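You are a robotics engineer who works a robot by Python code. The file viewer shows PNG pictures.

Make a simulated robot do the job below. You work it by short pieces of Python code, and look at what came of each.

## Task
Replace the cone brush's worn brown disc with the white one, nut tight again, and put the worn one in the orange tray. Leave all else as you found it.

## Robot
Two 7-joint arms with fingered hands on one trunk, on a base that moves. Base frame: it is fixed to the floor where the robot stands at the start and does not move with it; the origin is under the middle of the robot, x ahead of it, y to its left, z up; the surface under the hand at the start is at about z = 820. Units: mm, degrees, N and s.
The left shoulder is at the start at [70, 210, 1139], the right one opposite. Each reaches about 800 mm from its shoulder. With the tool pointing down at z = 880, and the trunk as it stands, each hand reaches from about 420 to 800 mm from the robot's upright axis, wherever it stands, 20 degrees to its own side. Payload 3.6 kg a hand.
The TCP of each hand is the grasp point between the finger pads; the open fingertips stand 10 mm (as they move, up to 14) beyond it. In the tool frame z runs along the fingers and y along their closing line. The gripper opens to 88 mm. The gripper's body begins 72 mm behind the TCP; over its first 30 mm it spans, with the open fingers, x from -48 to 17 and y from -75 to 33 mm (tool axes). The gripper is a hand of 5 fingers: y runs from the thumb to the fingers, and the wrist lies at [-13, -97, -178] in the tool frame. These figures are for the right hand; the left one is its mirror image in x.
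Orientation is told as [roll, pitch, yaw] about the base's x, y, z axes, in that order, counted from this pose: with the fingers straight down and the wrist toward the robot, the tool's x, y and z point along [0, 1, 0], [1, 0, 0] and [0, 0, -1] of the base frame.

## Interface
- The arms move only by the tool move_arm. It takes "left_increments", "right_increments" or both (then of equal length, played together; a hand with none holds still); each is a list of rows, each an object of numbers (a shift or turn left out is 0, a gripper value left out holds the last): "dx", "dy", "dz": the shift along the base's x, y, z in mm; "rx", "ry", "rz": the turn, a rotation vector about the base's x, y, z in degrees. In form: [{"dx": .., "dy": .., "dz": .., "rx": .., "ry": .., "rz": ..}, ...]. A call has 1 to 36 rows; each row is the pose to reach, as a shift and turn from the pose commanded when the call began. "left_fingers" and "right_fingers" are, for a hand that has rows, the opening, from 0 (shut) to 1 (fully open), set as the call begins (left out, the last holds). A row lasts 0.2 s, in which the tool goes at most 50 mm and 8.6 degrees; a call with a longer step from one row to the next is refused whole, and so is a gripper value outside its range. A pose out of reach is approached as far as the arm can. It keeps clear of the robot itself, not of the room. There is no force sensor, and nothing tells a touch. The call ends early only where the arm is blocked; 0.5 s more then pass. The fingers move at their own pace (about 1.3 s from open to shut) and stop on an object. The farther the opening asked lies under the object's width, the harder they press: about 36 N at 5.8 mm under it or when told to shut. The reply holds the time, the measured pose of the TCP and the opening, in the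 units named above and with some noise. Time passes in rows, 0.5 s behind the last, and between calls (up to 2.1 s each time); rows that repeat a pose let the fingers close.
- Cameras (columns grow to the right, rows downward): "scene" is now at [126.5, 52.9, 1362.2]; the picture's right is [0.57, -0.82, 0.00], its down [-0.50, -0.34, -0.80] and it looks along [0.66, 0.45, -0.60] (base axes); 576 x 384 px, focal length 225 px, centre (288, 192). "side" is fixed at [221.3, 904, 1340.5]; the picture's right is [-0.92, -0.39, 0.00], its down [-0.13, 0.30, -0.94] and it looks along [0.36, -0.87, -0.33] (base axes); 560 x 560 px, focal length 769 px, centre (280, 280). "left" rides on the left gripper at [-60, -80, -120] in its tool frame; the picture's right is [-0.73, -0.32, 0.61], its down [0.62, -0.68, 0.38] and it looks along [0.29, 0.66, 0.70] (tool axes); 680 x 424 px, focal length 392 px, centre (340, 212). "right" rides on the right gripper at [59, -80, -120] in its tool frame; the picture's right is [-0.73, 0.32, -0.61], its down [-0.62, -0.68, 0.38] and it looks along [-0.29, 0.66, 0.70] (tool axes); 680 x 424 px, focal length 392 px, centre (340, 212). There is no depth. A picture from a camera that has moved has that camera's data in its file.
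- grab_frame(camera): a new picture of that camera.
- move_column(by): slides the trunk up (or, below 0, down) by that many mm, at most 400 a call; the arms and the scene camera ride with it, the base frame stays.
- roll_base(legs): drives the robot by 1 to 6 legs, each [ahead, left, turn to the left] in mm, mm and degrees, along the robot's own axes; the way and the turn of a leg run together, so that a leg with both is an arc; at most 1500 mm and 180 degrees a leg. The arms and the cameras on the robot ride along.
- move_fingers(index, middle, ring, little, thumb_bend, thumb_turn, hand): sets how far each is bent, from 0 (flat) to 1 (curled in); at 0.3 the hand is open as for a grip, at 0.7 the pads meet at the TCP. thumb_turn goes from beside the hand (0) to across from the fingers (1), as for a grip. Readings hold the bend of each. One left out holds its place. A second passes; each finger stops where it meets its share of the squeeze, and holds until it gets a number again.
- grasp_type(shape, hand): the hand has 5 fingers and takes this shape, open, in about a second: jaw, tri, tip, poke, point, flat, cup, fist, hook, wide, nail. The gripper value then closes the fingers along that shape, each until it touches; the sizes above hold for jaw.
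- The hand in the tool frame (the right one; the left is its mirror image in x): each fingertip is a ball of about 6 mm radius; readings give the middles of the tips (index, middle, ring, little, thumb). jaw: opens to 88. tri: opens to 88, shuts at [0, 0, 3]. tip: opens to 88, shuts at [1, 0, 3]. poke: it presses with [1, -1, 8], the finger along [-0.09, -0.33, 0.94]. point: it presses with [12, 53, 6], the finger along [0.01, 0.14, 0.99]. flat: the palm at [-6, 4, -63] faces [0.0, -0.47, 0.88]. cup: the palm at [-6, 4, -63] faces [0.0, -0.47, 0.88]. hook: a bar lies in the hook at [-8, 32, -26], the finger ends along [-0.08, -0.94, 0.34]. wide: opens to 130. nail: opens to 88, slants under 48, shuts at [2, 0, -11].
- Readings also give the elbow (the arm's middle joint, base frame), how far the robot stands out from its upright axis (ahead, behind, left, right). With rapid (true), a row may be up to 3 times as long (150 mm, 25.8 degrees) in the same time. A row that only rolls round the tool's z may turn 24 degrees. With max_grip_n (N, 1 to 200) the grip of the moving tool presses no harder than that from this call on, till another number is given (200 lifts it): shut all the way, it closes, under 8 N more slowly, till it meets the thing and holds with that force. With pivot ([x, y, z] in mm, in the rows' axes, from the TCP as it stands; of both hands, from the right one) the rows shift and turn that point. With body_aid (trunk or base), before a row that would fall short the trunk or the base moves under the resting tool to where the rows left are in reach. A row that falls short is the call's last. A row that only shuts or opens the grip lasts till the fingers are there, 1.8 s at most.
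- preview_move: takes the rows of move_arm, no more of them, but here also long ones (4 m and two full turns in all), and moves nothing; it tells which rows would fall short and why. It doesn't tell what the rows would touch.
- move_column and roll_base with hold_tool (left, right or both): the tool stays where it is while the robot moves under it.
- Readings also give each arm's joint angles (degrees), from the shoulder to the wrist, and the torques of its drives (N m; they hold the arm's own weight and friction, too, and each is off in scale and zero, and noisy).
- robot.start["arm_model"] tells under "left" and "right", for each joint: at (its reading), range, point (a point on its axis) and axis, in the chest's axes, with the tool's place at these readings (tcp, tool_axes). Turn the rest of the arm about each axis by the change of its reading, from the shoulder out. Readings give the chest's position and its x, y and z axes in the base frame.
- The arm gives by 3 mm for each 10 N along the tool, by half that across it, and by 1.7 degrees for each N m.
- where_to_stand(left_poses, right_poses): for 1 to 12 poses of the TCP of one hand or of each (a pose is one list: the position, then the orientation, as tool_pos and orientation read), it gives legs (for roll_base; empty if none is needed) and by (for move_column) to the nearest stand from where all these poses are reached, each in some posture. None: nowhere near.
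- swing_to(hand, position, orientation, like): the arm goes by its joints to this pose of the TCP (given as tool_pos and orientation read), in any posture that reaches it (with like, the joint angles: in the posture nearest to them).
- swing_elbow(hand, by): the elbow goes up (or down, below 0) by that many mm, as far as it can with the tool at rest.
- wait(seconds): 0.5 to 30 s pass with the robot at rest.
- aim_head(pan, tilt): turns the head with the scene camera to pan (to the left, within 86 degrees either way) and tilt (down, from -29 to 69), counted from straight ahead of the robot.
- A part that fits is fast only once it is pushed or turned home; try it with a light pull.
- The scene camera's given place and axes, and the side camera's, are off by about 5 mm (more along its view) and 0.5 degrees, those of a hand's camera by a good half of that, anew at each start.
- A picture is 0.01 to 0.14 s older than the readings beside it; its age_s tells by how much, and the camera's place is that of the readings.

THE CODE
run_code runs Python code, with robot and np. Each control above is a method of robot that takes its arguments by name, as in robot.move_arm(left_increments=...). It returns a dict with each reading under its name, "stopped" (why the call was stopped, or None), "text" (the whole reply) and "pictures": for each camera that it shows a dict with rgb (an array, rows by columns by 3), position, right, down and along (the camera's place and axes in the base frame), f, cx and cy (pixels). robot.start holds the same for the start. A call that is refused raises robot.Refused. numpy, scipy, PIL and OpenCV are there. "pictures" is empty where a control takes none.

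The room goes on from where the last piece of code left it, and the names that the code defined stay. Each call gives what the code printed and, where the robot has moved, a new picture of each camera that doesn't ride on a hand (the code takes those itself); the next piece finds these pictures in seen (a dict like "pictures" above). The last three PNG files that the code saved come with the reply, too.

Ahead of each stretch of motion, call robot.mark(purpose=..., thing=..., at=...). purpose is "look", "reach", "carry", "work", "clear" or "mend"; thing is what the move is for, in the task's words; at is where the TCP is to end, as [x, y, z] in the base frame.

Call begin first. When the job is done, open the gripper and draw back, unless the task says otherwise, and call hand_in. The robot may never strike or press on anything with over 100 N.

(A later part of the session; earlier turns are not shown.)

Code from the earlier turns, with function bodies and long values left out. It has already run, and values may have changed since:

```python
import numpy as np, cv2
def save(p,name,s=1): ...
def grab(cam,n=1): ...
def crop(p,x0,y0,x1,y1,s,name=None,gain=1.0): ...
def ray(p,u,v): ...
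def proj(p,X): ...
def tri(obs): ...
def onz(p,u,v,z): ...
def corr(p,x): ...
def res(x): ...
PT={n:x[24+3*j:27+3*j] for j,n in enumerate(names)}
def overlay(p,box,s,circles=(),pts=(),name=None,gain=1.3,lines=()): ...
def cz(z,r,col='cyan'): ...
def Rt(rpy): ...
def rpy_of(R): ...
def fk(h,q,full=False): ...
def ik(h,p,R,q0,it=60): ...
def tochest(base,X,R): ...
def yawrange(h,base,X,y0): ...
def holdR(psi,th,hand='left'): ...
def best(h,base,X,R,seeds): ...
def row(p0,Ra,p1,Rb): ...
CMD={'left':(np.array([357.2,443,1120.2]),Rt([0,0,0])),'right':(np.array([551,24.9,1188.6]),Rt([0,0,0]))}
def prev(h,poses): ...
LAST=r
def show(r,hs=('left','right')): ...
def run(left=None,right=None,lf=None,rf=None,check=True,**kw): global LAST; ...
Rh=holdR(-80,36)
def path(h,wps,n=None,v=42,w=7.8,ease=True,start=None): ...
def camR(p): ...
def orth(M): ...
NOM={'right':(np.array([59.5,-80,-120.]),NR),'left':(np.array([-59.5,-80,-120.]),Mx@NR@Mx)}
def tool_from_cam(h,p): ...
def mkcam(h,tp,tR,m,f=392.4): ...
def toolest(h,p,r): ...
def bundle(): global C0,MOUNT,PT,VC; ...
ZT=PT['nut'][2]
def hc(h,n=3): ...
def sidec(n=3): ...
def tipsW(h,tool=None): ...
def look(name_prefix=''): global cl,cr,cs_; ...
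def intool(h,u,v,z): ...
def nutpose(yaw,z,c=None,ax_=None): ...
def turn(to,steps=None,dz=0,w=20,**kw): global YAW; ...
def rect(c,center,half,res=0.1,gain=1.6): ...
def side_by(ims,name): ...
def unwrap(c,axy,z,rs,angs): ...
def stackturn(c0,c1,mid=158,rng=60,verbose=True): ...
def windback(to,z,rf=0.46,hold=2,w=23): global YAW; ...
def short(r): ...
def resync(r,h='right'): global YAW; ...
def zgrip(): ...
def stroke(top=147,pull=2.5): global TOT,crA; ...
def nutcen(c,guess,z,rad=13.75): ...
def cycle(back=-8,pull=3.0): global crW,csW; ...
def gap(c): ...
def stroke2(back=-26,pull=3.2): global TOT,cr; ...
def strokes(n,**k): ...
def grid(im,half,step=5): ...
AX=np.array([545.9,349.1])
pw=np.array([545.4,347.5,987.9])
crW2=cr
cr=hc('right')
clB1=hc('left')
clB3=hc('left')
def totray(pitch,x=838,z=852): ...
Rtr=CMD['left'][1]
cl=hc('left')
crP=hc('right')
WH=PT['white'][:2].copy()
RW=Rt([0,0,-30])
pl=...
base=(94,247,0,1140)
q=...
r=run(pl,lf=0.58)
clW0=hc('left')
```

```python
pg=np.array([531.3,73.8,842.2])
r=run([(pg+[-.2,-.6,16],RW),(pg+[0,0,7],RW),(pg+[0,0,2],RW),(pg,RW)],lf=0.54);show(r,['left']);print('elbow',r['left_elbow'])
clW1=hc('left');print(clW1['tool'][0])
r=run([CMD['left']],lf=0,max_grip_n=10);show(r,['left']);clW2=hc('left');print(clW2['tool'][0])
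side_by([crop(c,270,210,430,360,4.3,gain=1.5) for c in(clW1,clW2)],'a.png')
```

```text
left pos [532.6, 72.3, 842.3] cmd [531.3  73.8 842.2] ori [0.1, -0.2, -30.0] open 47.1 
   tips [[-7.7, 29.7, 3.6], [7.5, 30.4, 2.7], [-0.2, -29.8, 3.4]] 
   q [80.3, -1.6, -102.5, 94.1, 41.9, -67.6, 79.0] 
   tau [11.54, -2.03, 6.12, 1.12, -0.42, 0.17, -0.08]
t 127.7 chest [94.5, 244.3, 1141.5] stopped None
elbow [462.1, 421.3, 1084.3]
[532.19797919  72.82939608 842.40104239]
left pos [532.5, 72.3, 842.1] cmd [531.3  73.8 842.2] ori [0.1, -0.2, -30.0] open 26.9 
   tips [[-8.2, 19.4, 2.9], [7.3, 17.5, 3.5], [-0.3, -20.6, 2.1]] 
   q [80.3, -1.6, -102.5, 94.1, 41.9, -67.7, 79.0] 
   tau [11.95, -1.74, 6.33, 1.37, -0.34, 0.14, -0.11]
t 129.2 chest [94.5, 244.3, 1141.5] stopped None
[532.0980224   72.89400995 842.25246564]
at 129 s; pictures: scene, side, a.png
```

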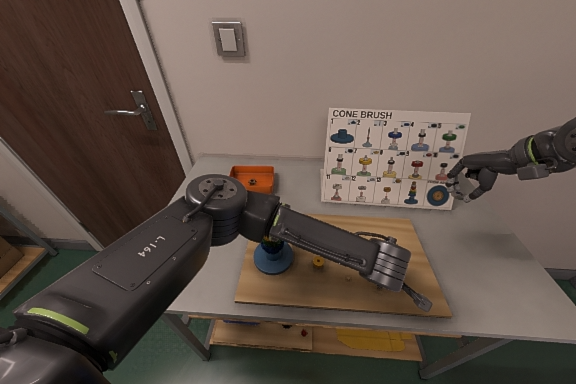

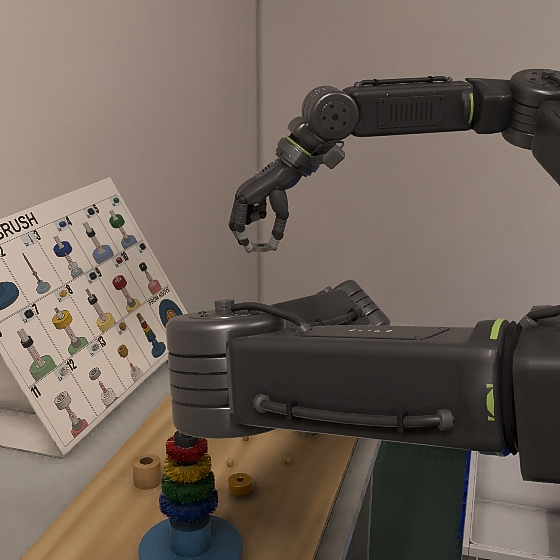

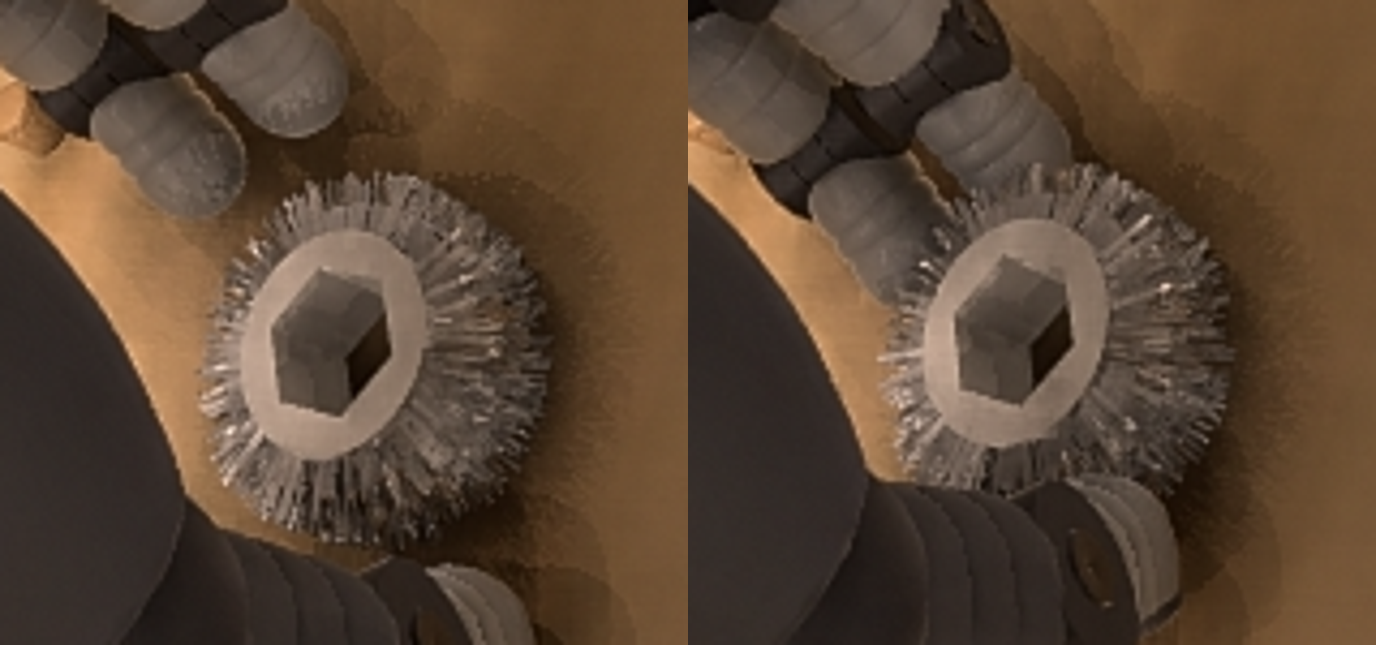

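```python
CW=intool('left',346.0,287.0,-0.3);print(CW)
AX=np.array([545.7,349.4])
def discpose(yaw,z,a=None,c=None):
    R=Rt([0,0,yaw]);a=AX if a is None else a;c=CW if c is None else c
    return (np.array([a[0],a[1],z])-R@np.array([c[0],c[1],0]),R)
robot.mark(purpose='carry',thing='white disc',at=[*map(float,AX),980.5])
pl=[(pg+[0,0,d],RW) for d in(4,12,30)]
pl+=path('left',[([533,110,960],Rt([0,0,-32])),([541,260,1035],Rt([0,0,-37])),discpose(-39.5,1032,AX+[0,-6]),discpose(-39.5,1022)],start=pl[-1],v=42)
r=run(pl);print(short(r));show(r,['left'])
clW3=hc('left');print(clW3['tool'][0],rpy_of(clW3['tool'][1]));ax=AX
overlay(clW3,(280,220,500,400),6,[cz(ZT-41,11.5,'white'),cz(ZT-33,11.5,'white'),cz(ZT+1.5,3,'red')],name='a.png',gain=1.5)
```

```text
[-1.85785395  0.04111442 -0.3       ]
[]
left pos [548.2, 350.7, 1022.3] cmd [ 546.9  350.9 1022. ] ori [0.1, -0.1, -39.5] open 24.8 
   tips [[-8.2, 19.4, 2.9], [7.7, 17.2, 2.9], [1.2, -20.5, 3.3]] 
   q [103.1, 54.3, -91.7, 125.8, 79.9, -62.0, 37.1] 
   tau [9.34, -1.24, 6.0, -0.58, -0.15, 0.31, -0.14]
t 132.7 chest [94.3, 247.1, 1137.7] stopped None
[ 547.08399313  351.10741943 1023.06732815] [  0.14038693  -0.06659342 -39.51674963]
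at 133 s; pictures: scene, side, a.png
```

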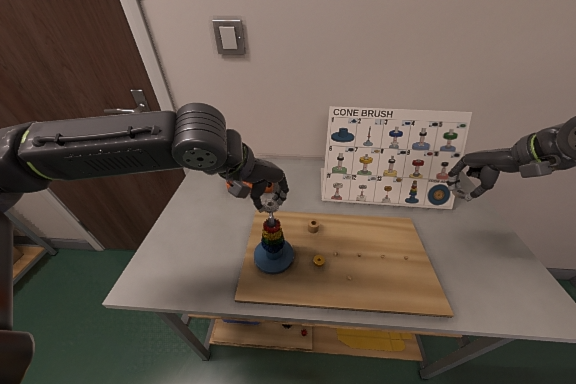

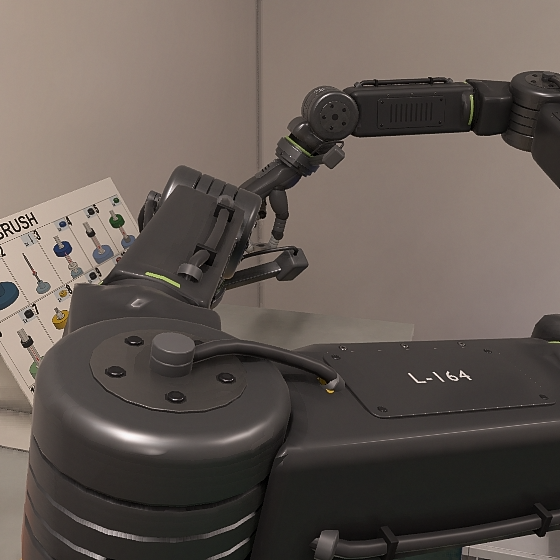

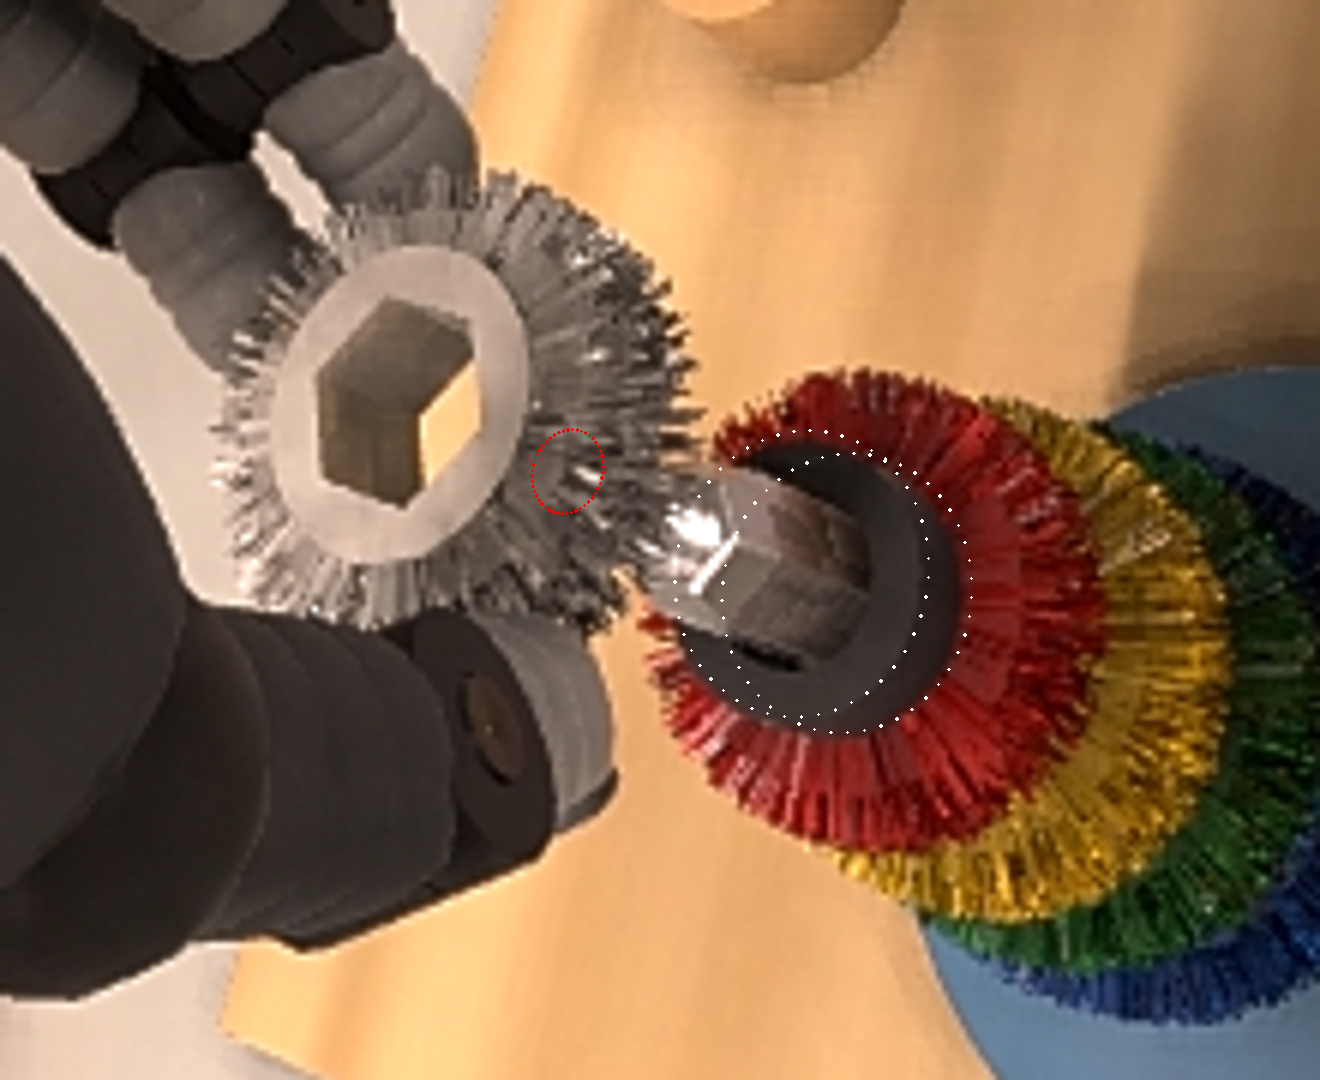

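```python
def hexa(c,R_,ang): return [np.array([c[0]+R_*np.cos(np.radians(ang+60*k)),c[1]+R_*np.sin(np.radians(ang+60*k)),c[2]]) for k in range(7)]
def fithex(cam,uvs,z,freez=False):
    P_=np.array([onz(cam,u,v,z)[:2] for u,v in uvs]);c=P_.mean(0);d=P_-c
    a=np.degrees(np.angle(np.exp(6j*np.arctan2(d[:,1],d[:,0])).mean()))/6
    return c.round(2),np.linalg.norm(d,axis=1).round(2),round(a,1)
tp,tR=clW3['tool']
uv=[(280+u/6,220+v/6) for u,v in[(388,296),(473,323),(484,422),(403,507),(321,481),(314,383)]]
print('hole',fithex(clW3,uv,tp[2]+0.3))
ls=[(hexa([*AX,z],R_,5.5),'cyan') for z,R_ in[(ZT-33,6.93),(ZT-21,6.93),(ZT-17,5.2)]]
a=overlay(clW3,(375,280,445,350),10,[cz(ZT-33,11.3,'white')],gain=1.8,lines=ls)
side_by([a,crop(clW3,375,280,445,350,10,gain=1.8)],'a.png')
side_by([grid(rect(clW3,[*AX,z],14,.06,2),14) for z in(ZT-33,ZT-21,ZT-17)],'b.png')
```

```text
hole (array([545.96, 349.6 ]), array([7.44, 7.41, 7.43, 7.11, 7.48, 7.35]), np.float64(2.0))
at 133 s; pictures: a.png, b.png
```

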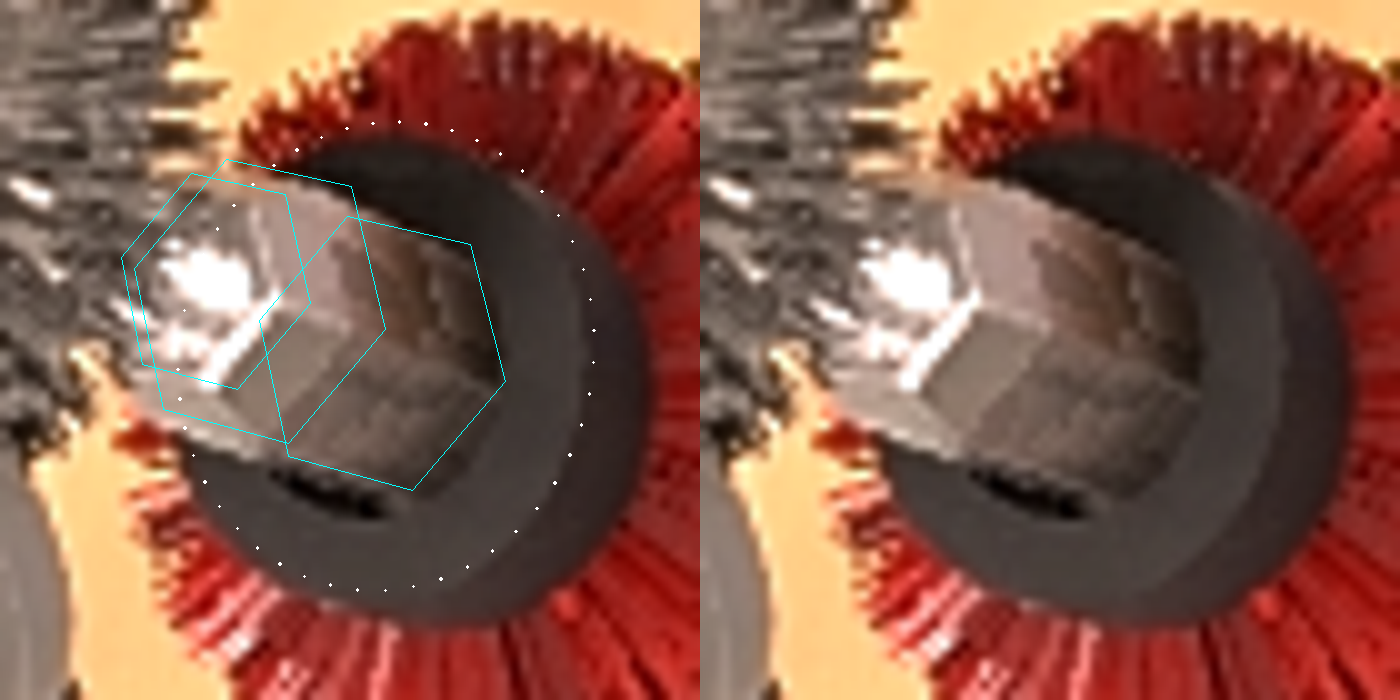

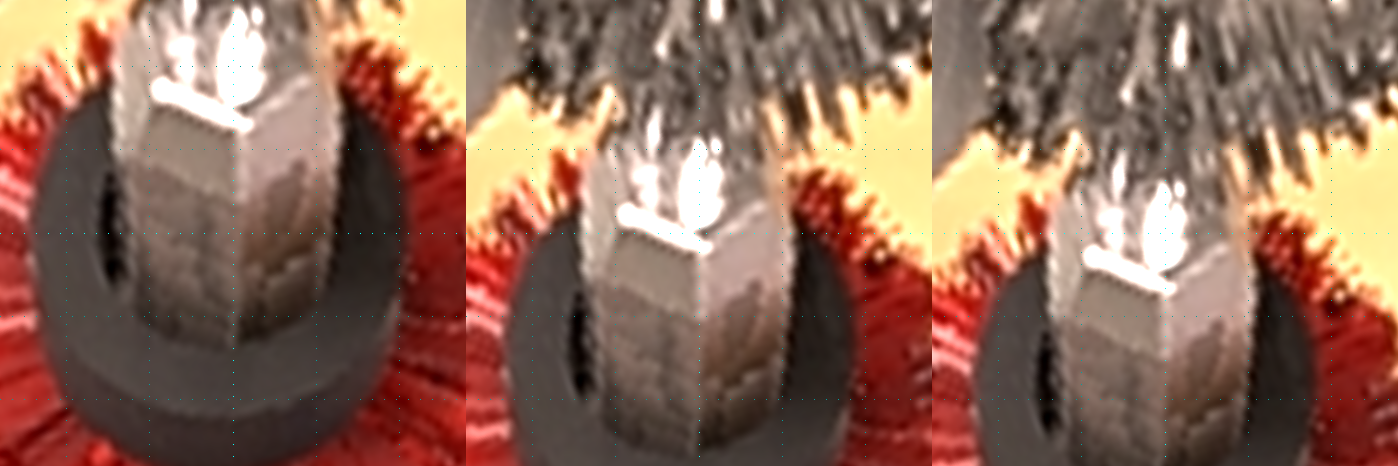

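```python
AXc=AX+[-0.1,0.2]
r=run([discpose(y,z,AXc) for y,z in[(-38,1017),(-36,1010),(-35,1003),(-35,999),(-35,997.5)]]);show(r,['left'])
clW4=hc('left');tp,tR=clW4['tool'];print(tp,rpy_of(tR))
side_by([crop(clW4,300,235,440,345,6,gain=1.5),grid(rect(clW4,[*AX,tp[2]+.3],16,.055,1.5),16)],'a.png')
```

```text
left pos [545.7, 351.5, 999.2] cmd [546.6 351.1 997.5] ori [0.0, 0.2, -35.2] open 25.1 
   tips [[-8.2, 19.4, 2.9], [7.7, 17.2, 2.9], [0.2, -20.8, 1.9]] 
   q [100.6, 54.1, -93.4, 127.8, 73.0, -62.2, 44.6] 
   tau [9.81, -1.01, 6.03, -0.61, -0.16, 0.32, -0.13]
t 134.4 chest [94.3, 247.2, 1137.7] stopped None
[545.18175823 351.59195614 999.51892572] [ 2.45410320e-02  1.76488416e-01 -3.51684104e+01]
at 134 s; pictures: scene, side, a.png
```

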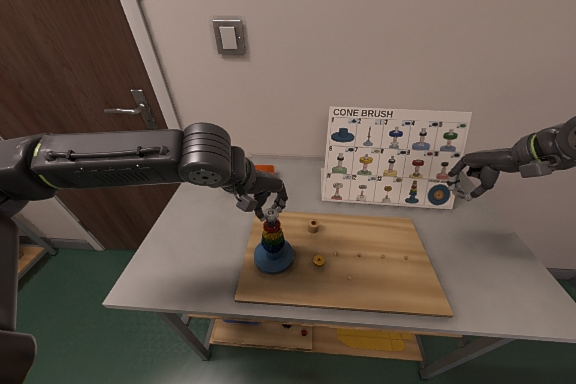

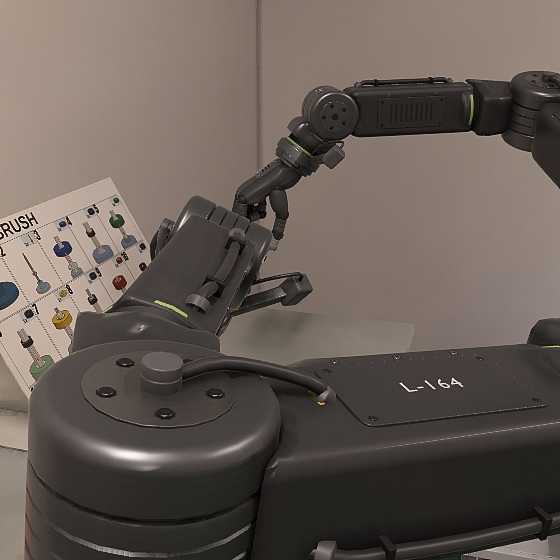

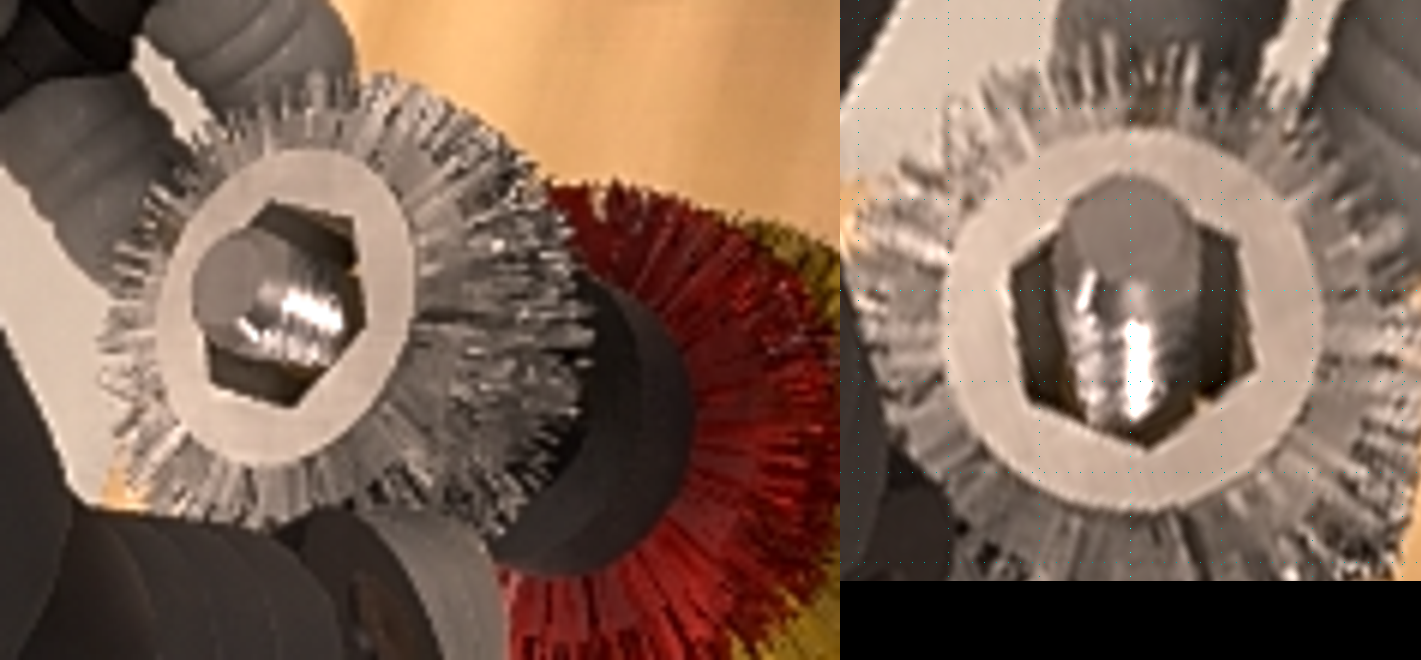

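```python
AXc=AXc+[1.5,0.2]
r=run([discpose(-35,z,AXc) for z in(997,995.5,993.5)]);show(r,['left'])
clW5=hc('left');tp,tR=clW5['tool'];print(tp,rpy_of(tR))
side_by([crop(clW5,300,235,440,345,6,gain=1.5),grid(rect(clW5,[*AX,tp[2]+.3],16,.055,1.5),16)],'a.png')
```

```text
left pos [548.0, 352.0, 995.3] cmd [548.1 351.3 993.5] ori [0.0, 0.2, -35.2] open 25.9 
   tips [[-8.2, 19.4, 2.9], [7.7, 17.2, 2.9], [0.2, -20.8, 1.9]] 
   q [100.0, 54.0, -93.7, 127.5, 72.3, -61.9, 44.6] 
   tau [9.3, -1.9, 5.9, -0.76, -0.26, 0.36, -0.09]
t 135.7 chest [94.2, 247.2, 1137.7] stopped None
[547.30295602 351.88659259 995.15876603] [  0.03579855   0.22828894 -35.1033395 ]
at 136 s; pictures: scene, side, a.png
```

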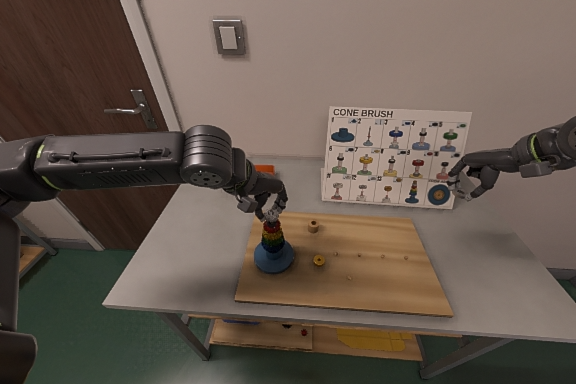

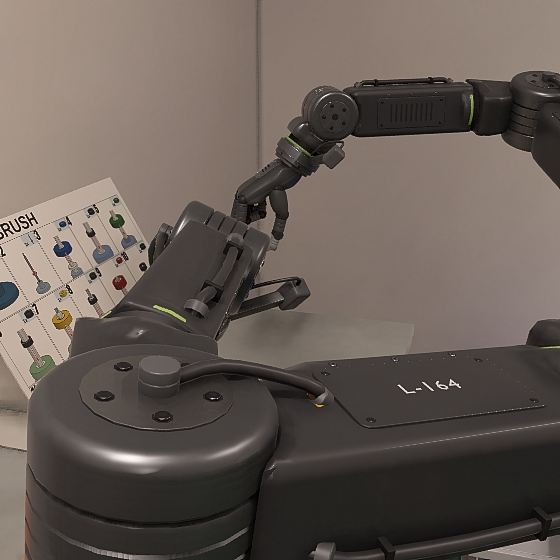

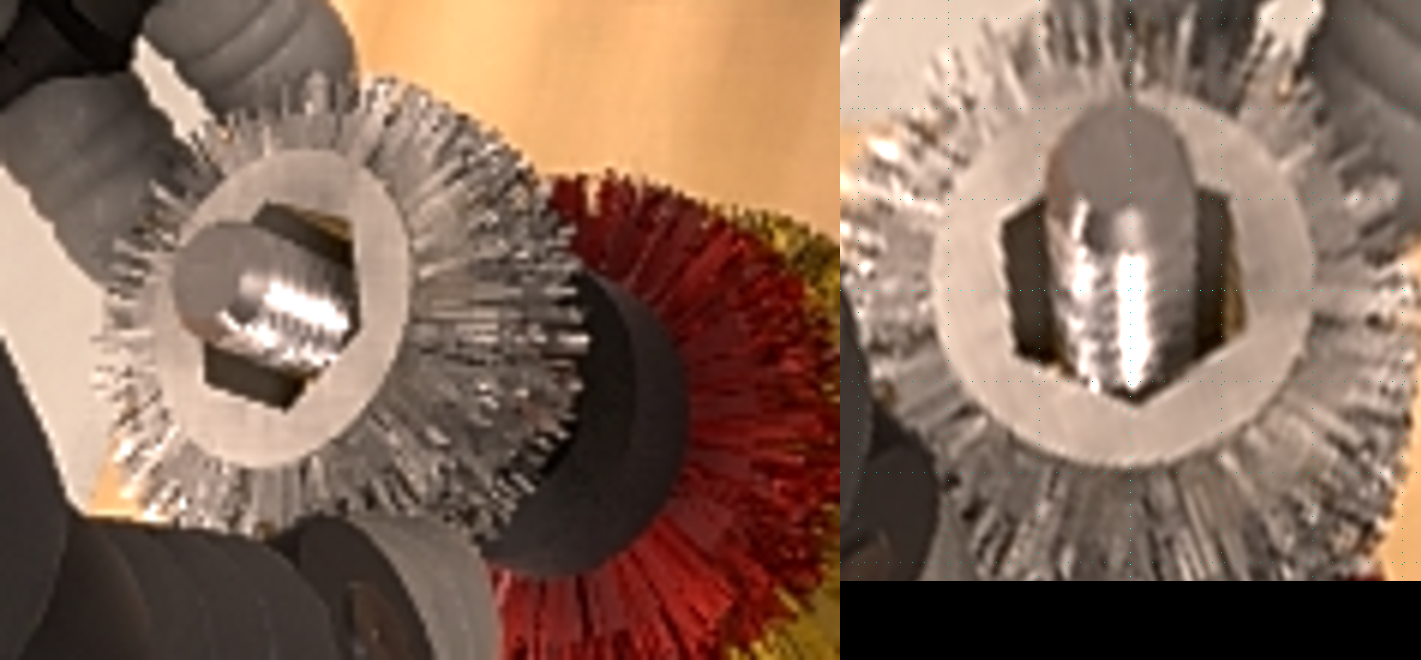

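```python
AXc=AXc+[-0.2,0.1]
r=run([discpose(-35,z,AXc) for z in(992,990,988,986.5)]);show(r,['left'])
clW6=hc('left');tp,tR=clW6['tool'];print(tp,rpy_of(tR))
side_by([crop(c,295,235,435,345,5,gain=1.5) for c in(clW6,clB3)],'a.png')
```

```text
left pos [548.9, 350.7, 986.5] cmd [547.9 351.4 986.5] ori [0.0, 0.2, -35.2] open 25.8 
   tips [[-8.2, 19.4, 2.9], [7.7, 17.2, 2.9], [0.2, -21.2, 3.1]] 
   q [99.0, 53.9, -94.2, 127.5, 70.8, -61.3, 45.0] 
   tau [9.44, -1.84, 6.12, -0.14, -0.27, 0.3, -0.09]
t 137.2 chest [94.3, 247.2, 1137.7] stopped None
[548.54034909 350.61783888 986.68051715] [  0.06356832   0.19743933 -35.1200861 ]
at 137 s; pictures: scene, side, a.png
```

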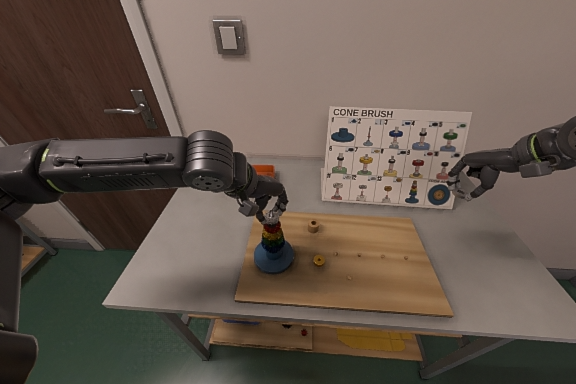

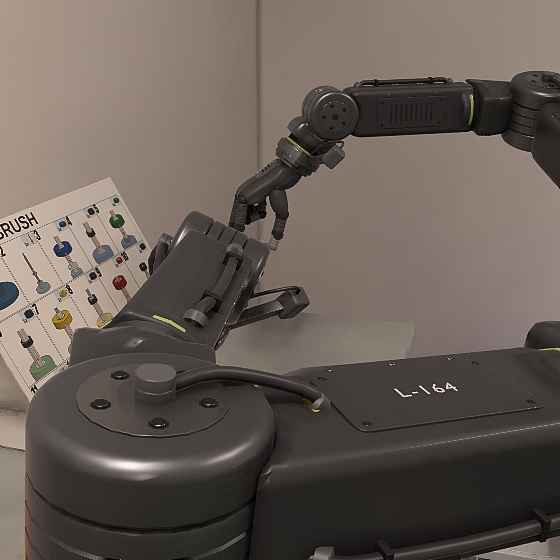

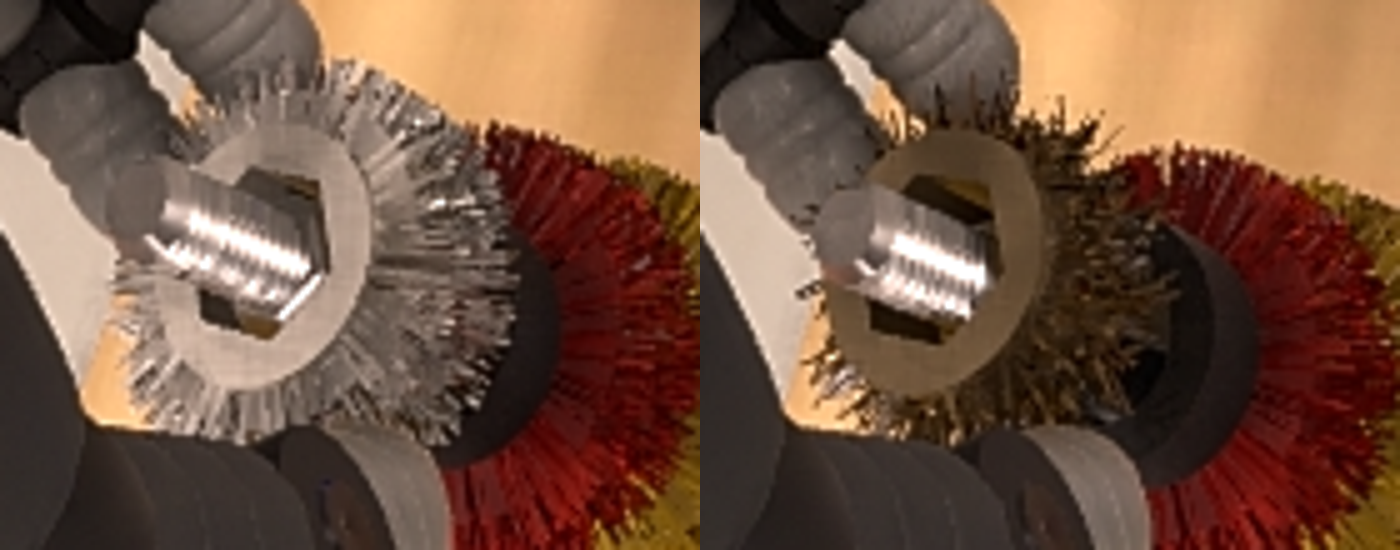

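```python
AXc=AXc+[-0.4,0.1]
r=run([discpose(-35,z,AXc) for z in(984,981.5,979.5,978.3)]);show(r,['left'])
clW7=hc('left');print(clW7['tool'][0])
robot.mark(purpose='clear',thing='white disc',at=[*map(float,CMD['left'][0])])
r=run([CMD['left']],lf=0.68);show(r,['left']);clW8=hc('left')
side_by([crop(c,285,230,435,350,3.1,gain=1.5) for c in(clW7,clW8,clB1)],'a.png')
side_by([grid(rect(clW8,[*AX,ZT-21],16,.05,1.5),16),grid(rect(clB1,[*AX,ZT-21],16,.05,1.8),16)],'b.png')
```

```text
left pos [547.9, 351.1, 980.3] cmd [547.5 351.5 978.3] ori [0.0, 0.2, -35.2] open 25.8 
   tips [[-8.2, 19.4, 2.9], [7.7, 17.2, 2.9], [0.2, -21.2, 3.1]] 
   q [98.0, 53.9, -94.6, 127.8, 69.4, -60.8, 45.6] 
   tau [9.03, -1.81, 5.7, -0.07, -0.19, 0.32, -0.09]
t 138.2 chest [94.3, 247.2, 1137.7] stopped None
[547.70329156 350.69227608 980.32943884]
left pos [546.7, 348.7, 979.7] cmd [547.5 351.5 978.3] ori [0.0, 0.2, -35.2] open 60.5 
   tips [[-8.2, 35.8, 2.8], [7.2, 36.1, 2.0], [0.2, -36.4, 2.8]] 
   q [98.0, 53.8, -94.6, 127.8, 69.3, -60.8, 45.6] 
   tau [9.92, -1.12, 6.05, -0.19, -0.2, 0.33, -0.12]
t 139.9 chest [94.3, 247.2, 1137.7] stopped None
at 140 s; pictures: scene, side, a.png, b.png
```

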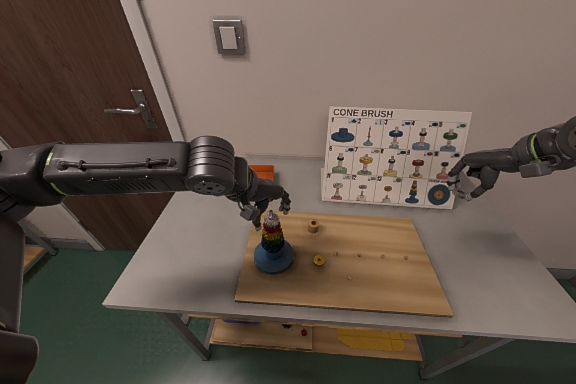

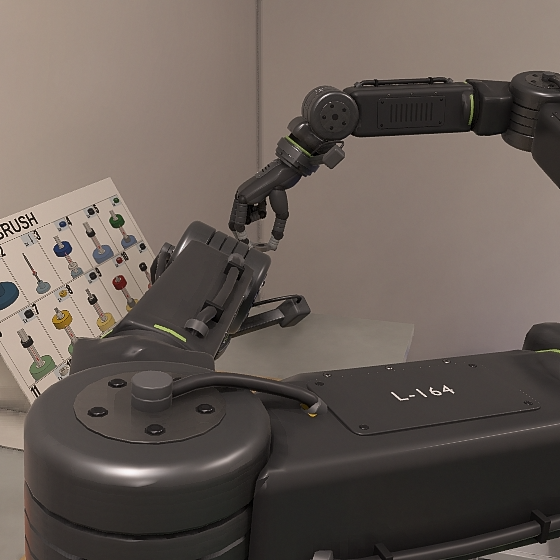

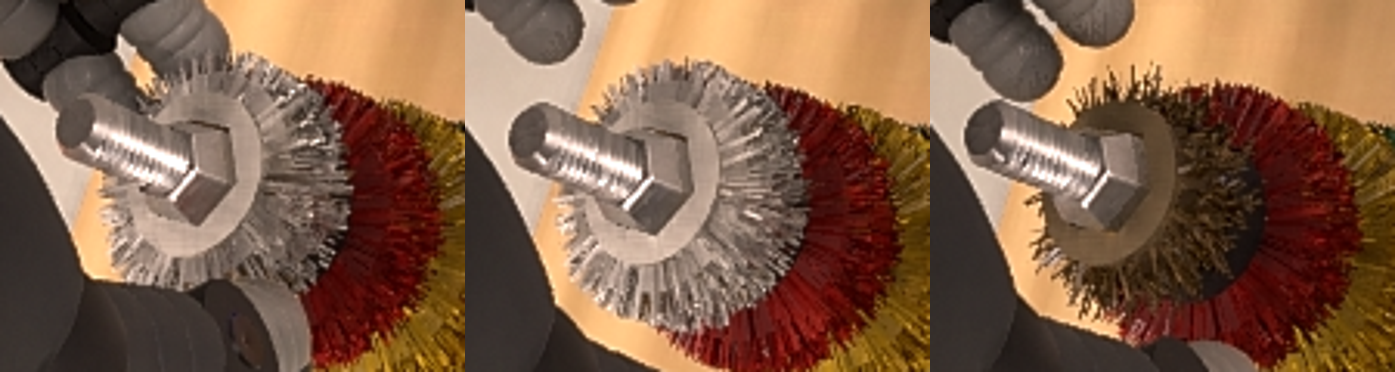

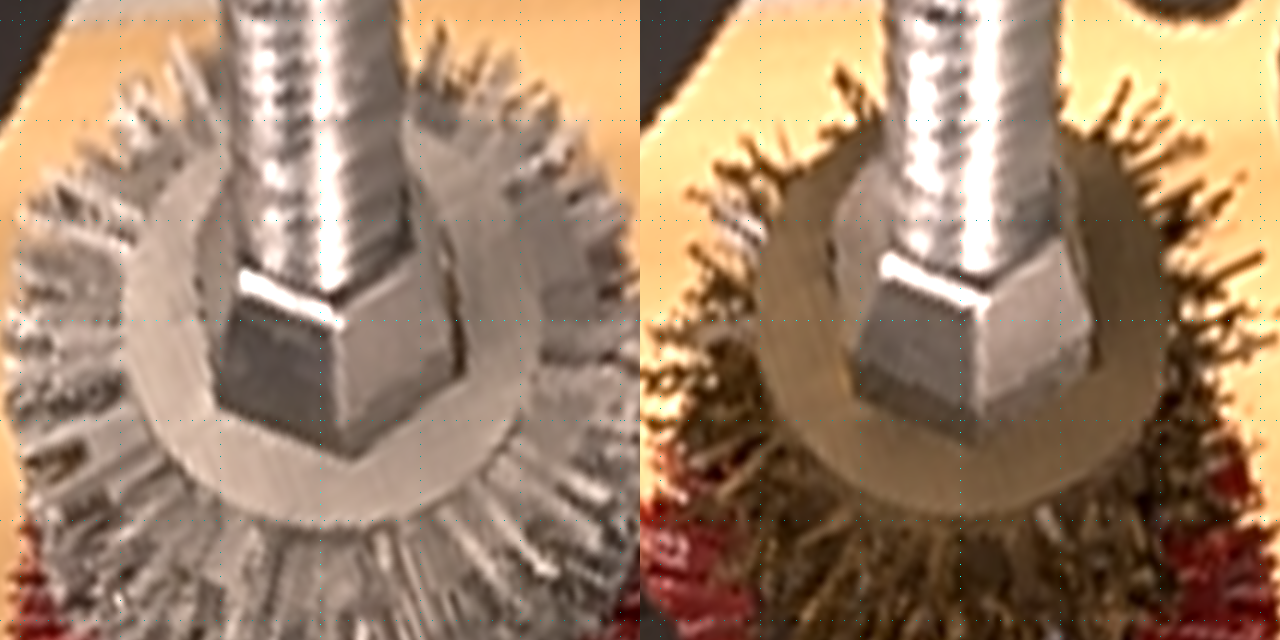

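```python
AX=np.array([545.7,349.3]);PH2=np.array([546.2,352.3,862.3])
pl=path('left',[([*AX,1005],Rt([0,0,-35])),([545,360,1028],Rt([0,0,-35])),([545,402,1032],Rt([-4,0,-32])),([535,442,975],Rt([-25,0,-15])),(PH2-Rh[:,2]*70,Rh),(PH2,Rh)],v=34)
R17=Rt([0,0,17])
pr=[CMD['right']]*4+path('right',[([570,250,1040],Rt([0,0,20])),(pw+[0,-4,42],R17),(pw+[0,0,32],R17)],v=42)
print(len(pl),len(pr))
for i,(p,R_) in enumerate(pl):
    T=[p+R_@np.array(t) for t in([-7,36,3],[7,36,3],[0,-37,2],[0,55,-40],[22,-5,-45])]
    print(i,p.round(),[(int(np.hypot(*(t[:2]-AX))),int(t[2])) for t in T],pr[min(i,len(pr)-1)][0].round())
robot.mark(purpose='carry',thing='washer (the left hand goes to hold the stand)',at=[*map(float,pw)])
r=run(pl,pr);YAW=17;print(short(r));show(r)
cl=hc('left');ax=AX
overlay(cl,(220,0,560,424),2,[cz(844,52),cz(874,20,'red'),cz(ZT-41,11.5,'white')],name='a.png')
```

```text
15 16
0 [546. 349. 995.] [(36, 991), (37, 991), (36, 992), (55, 1034), (22, 1039)] [ 640.  -40. 1040.]
1 [ 545.  358. 1027.] [(30, 1023), (33, 1023), (42, 1024), (50, 1066), (30, 1071)] [ 640.  -40. 1040.]
2 [ 545.  391. 1032.] [(29, 1028), (43, 1028), (69, 1029), (47, 1071), (64, 1075)] [ 640.  -40. 1040.]
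3 [ 544.  417. 1026.] [(50, 1024), (64, 1022), (91, 1024), (66, 1065), (94, 1067)] [ 640.  -40. 1040.]
4 [ 540.  431. 1009.] [(64, 1008), (77, 1004), (103, 1007), (83, 1048), (112, 1047)] [ 636.  -21. 1040.]
5 [536. 439. 990.] [(74, 989), (87, 984), (110, 988), (97, 1027), (125, 1024)] [ 627.   16. 1040.]
6 [535. 442. 973.] [(79, 973), (92, 966), (111, 970), (106, 1008), (132, 1003)] [ 618.   54. 1040.]
7 [535. 440. 960.] [(81, 961), (93, 954), (106, 957), (113, 995), (133, 986)] [ 609.   91. 1040.]
8 [535. 437. 950.] [(81, 952), (92, 943), (100, 947), (117, 982), (133, 971)] [ 600.  128. 1040.]
9 [535. 432. 939.] [(80, 942), (90, 933), (93, 936), (119, 969), (130, 956)] [ 591.  165. 1040.]
10 [536. 424. 927.] [(76, 930), (84, 920), (83, 924), (118, 953), (124, 939)] [ 582.  203. 1040.]
11 [536. 408. 904.] [(64, 907), (71, 896), (68, 902), (107, 927), (109, 912)] [ 573.  240. 1040.]
12 [540. 383. 882.] [(45, 886), (51, 874), (48, 881), (86, 905), (83, 890)] [ 562.  277. 1039.]
13 [544. 362. 869.] [(37, 872), (39, 861), (37, 867), (71, 892), (62, 877)] [ 552.  314. 1037.]
14 [546. 352. 862.] [(37, 866), (37, 854), (36, 861), (66, 885), (52, 870)] [ 546.  341. 1031.]
[]
left pos [545.3, 352.2, 862.5] cmd [546.2 352.3 862.3] ori [-54.0, 0.0, 10.1] open 60.7 
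   tips [[-8.2, 35.8, 2.8], [7.2, 36.1, 2.0], [0.2, -36.4, 2.8]] 
   q [53.6, 65.9, -88.2, 127.2, -1.4, -29.2, 136.9] 
   tau [7.11, 4.17, 5.27, 3.58, -0.25, 0.23, -0.14]
right pos [546.4, 348.2, 1019.9] cmd [ 545.4  347.5 1019.9] ori [-0.3, 0.3, 17.2] open 20.6 
   tips [[7.1, 17.5, 3.3], [-7.2, 14.3, 2.8], [0.0, -15.1, 2.0]] 
   q [125.8, 4.5, -112.9, 106.8, 80.4, -58.5, 90.9] 
   tau [9.57, 3.63, 6.24, -3.86, -0.39, 0.08, -0.06]
t 144.4 chest [94.1, 249.4, 1139.0] stopped None
at 144 s; pictures: scene, side, a.png
```

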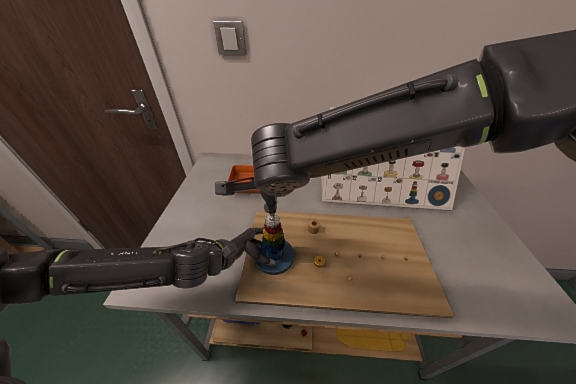

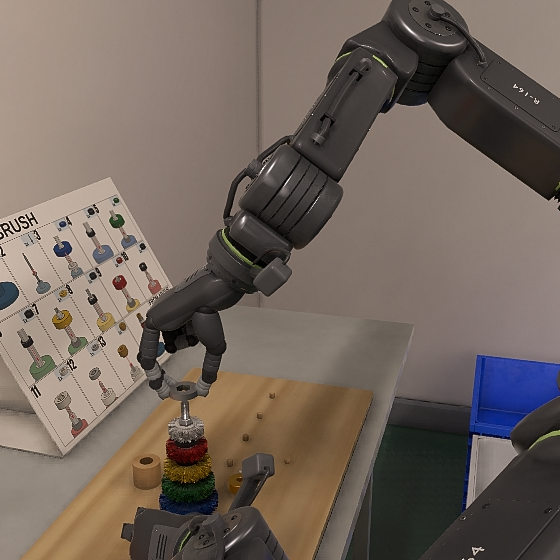

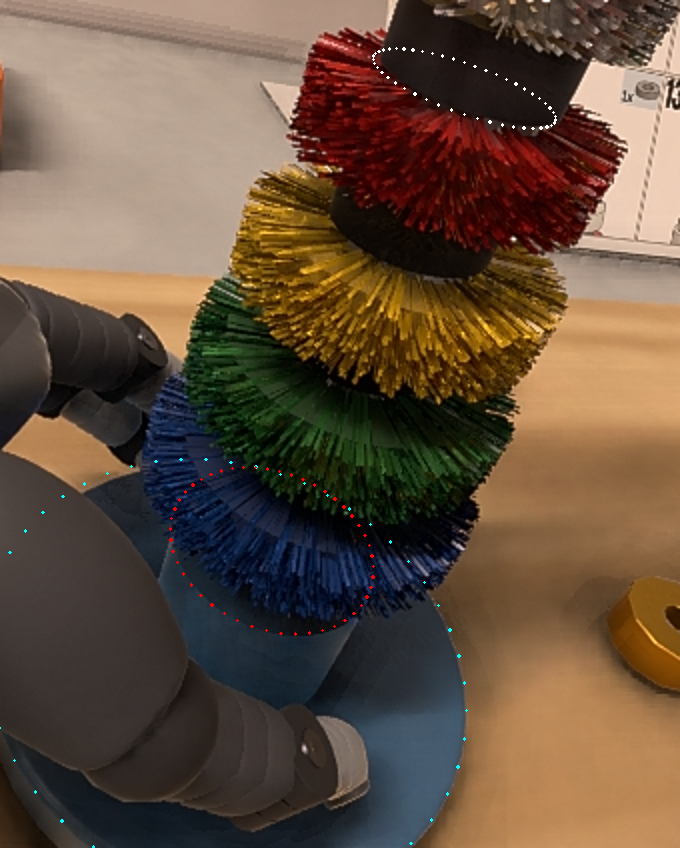

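```python
robot.mark(purpose='reach',thing='cone brush stand',at=[*map(float,PH2)])
r=run([CMD['left']],lf=0,max_grip_n=12);show(r,['left'])
cr=hc('right');cs_=sidec();tp,tR=cr['tool'];print(tp,rpy_of(tR))
side_by([crop(cr,215,235,375,355,5.3,gain=1.5),crop(cs_,155,370,220,445,8.5,gain=1.5)],'a.png')
side_by([grid(rect(cr,[*AX,tp[2]-0.4],16,.05,1.6),16),grid(rect(cr,[*AX,ZT-21],16,.05,1.5),16)],'b.png')
```

```text
left pos [545.7, 352.3, 862.3] cmd [546.2 352.3 862.3] ori [-54.0, 0.1, 10.1] open 32.9 
   tips [[-7.6, 21.9, 2.4], [7.3, 22.5, 2.9], [-0.3, -24.0, 3.3]] 
   q [53.6, 65.9, -88.2, 127.2, -1.3, -29.2, 136.9] 
   tau [7.18, 3.78, 4.83, 4.51, -0.12, 0.37, -0.18]
t 146.5 chest [94.5, 249.4, 1139.0] stopped None
[ 546.39471748  348.14927673 1018.9007685 ] [-0.30234936  0.26369305 17.14814397]
at 147 s; pictures: scene, side, a.png, b.png
```

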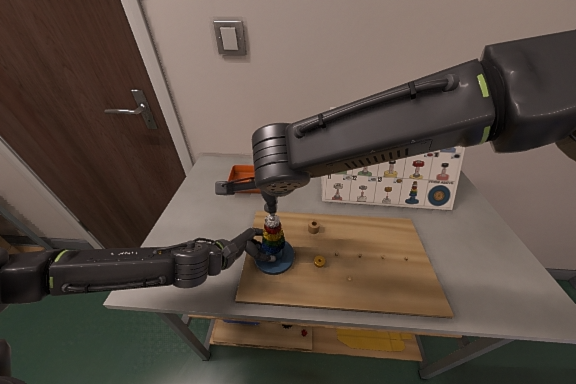

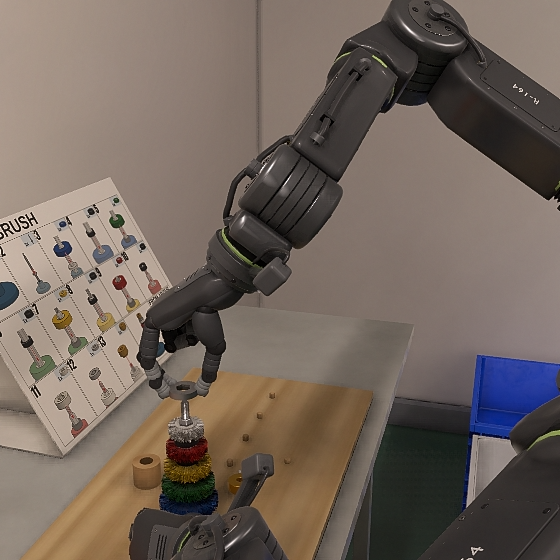

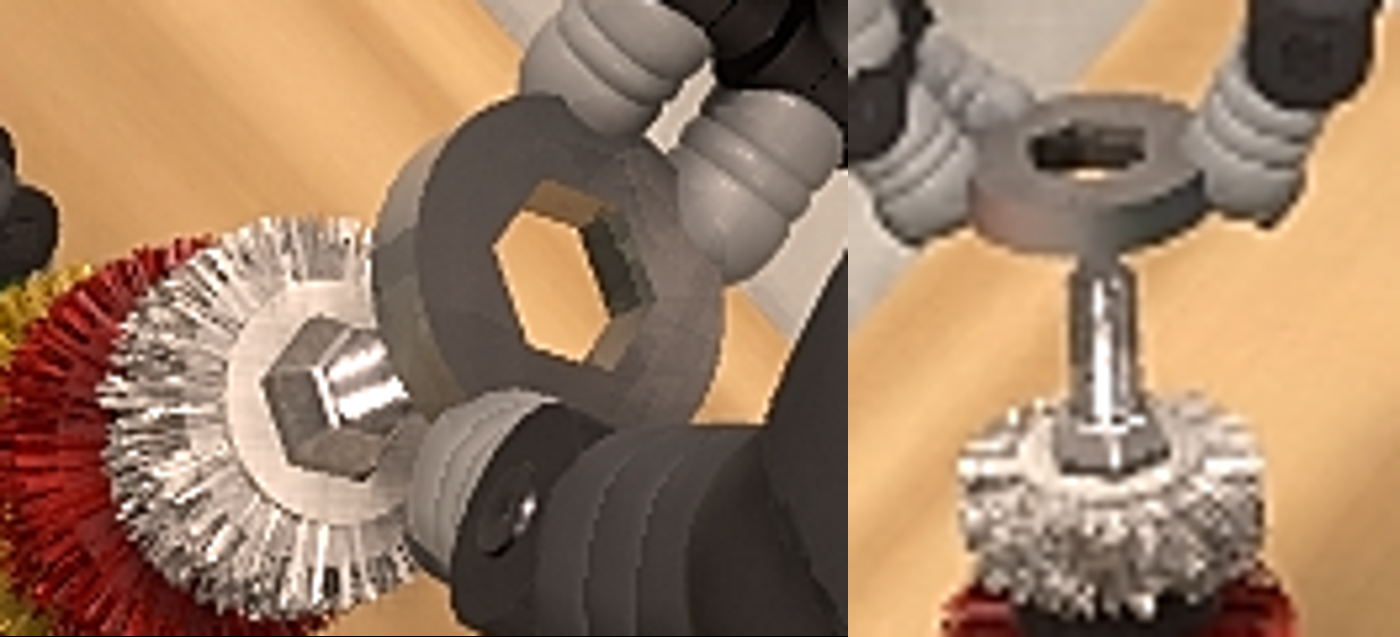

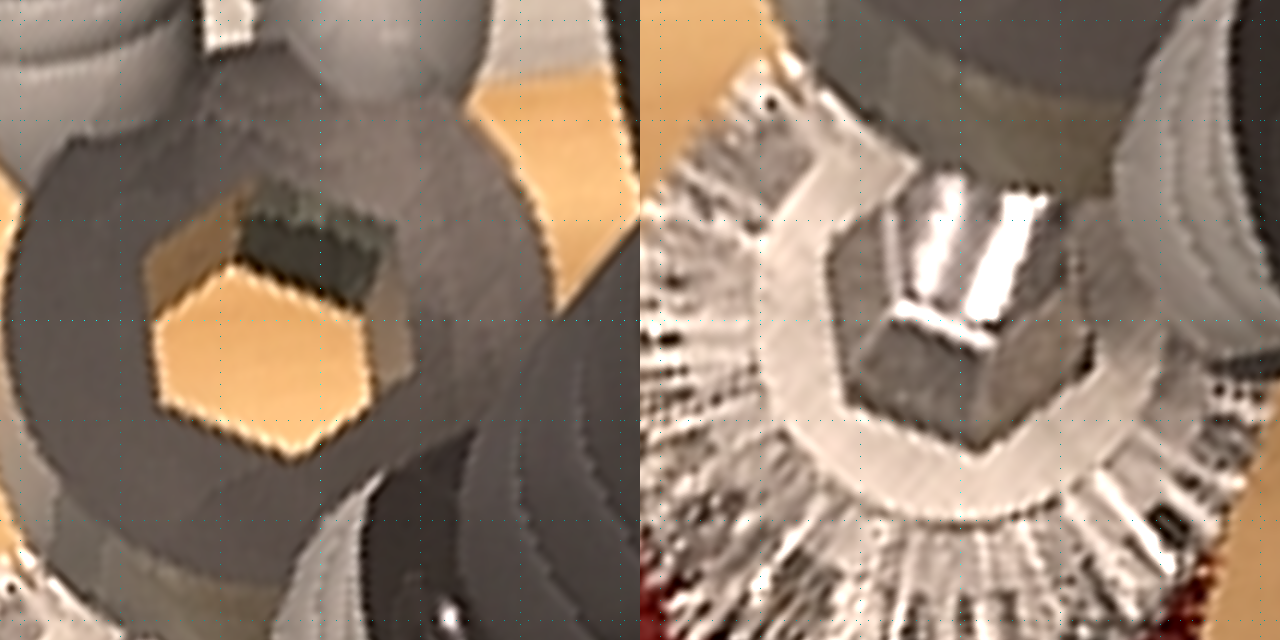

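```python
robot.mark(purpose='carry',thing='washer',at=[545.4,345.8,987.])
pw2=pw+[0,-1.7,0]
r=run(None,[(pw2+[0,0,d],R17) for d in(27,20,14,10,8)]);show(r,['right'])
cr=hc('right');cs_=sidec();tp,tR=cr['tool'];print(tp,rpy_of(tR))
side_by([crop(cr,255,235,375,355,4,gain=1.5),crop(cs_,155,385,220,445,8,gain=1.5),crop(crW2,255,235,375,355,4,gain=1.5)],'a.png')
side_by([grid(rect(cr,[*AX,tp[2]-0.4],20,.06,1.6),20)],'b.png')
```

```text
right pos [545.9, 345.1, 993.5] cmd [545.4 345.8 995.9] ori [-0.3, 0.3, 17.2] open 20.6 
   tips [[7.1, 17.5, 3.3], [-7.2, 14.3, 2.8], [0.0, -15.1, 2.0]] 
   q [123.4, 4.1, -114.9, 107.9, 76.0, -57.6, 94.2] 
   tau [9.35, 2.02, 6.01, -4.0, -0.48, 0.05, 0.05]
t 148.0 chest [94.5, 249.4, 1139.0] stopped None
[546.13091277 344.85669759 993.28451157] [-0.24694187  0.23359107 17.16545241]
at 148 s; pictures: scene, side, a.png, b.png
```

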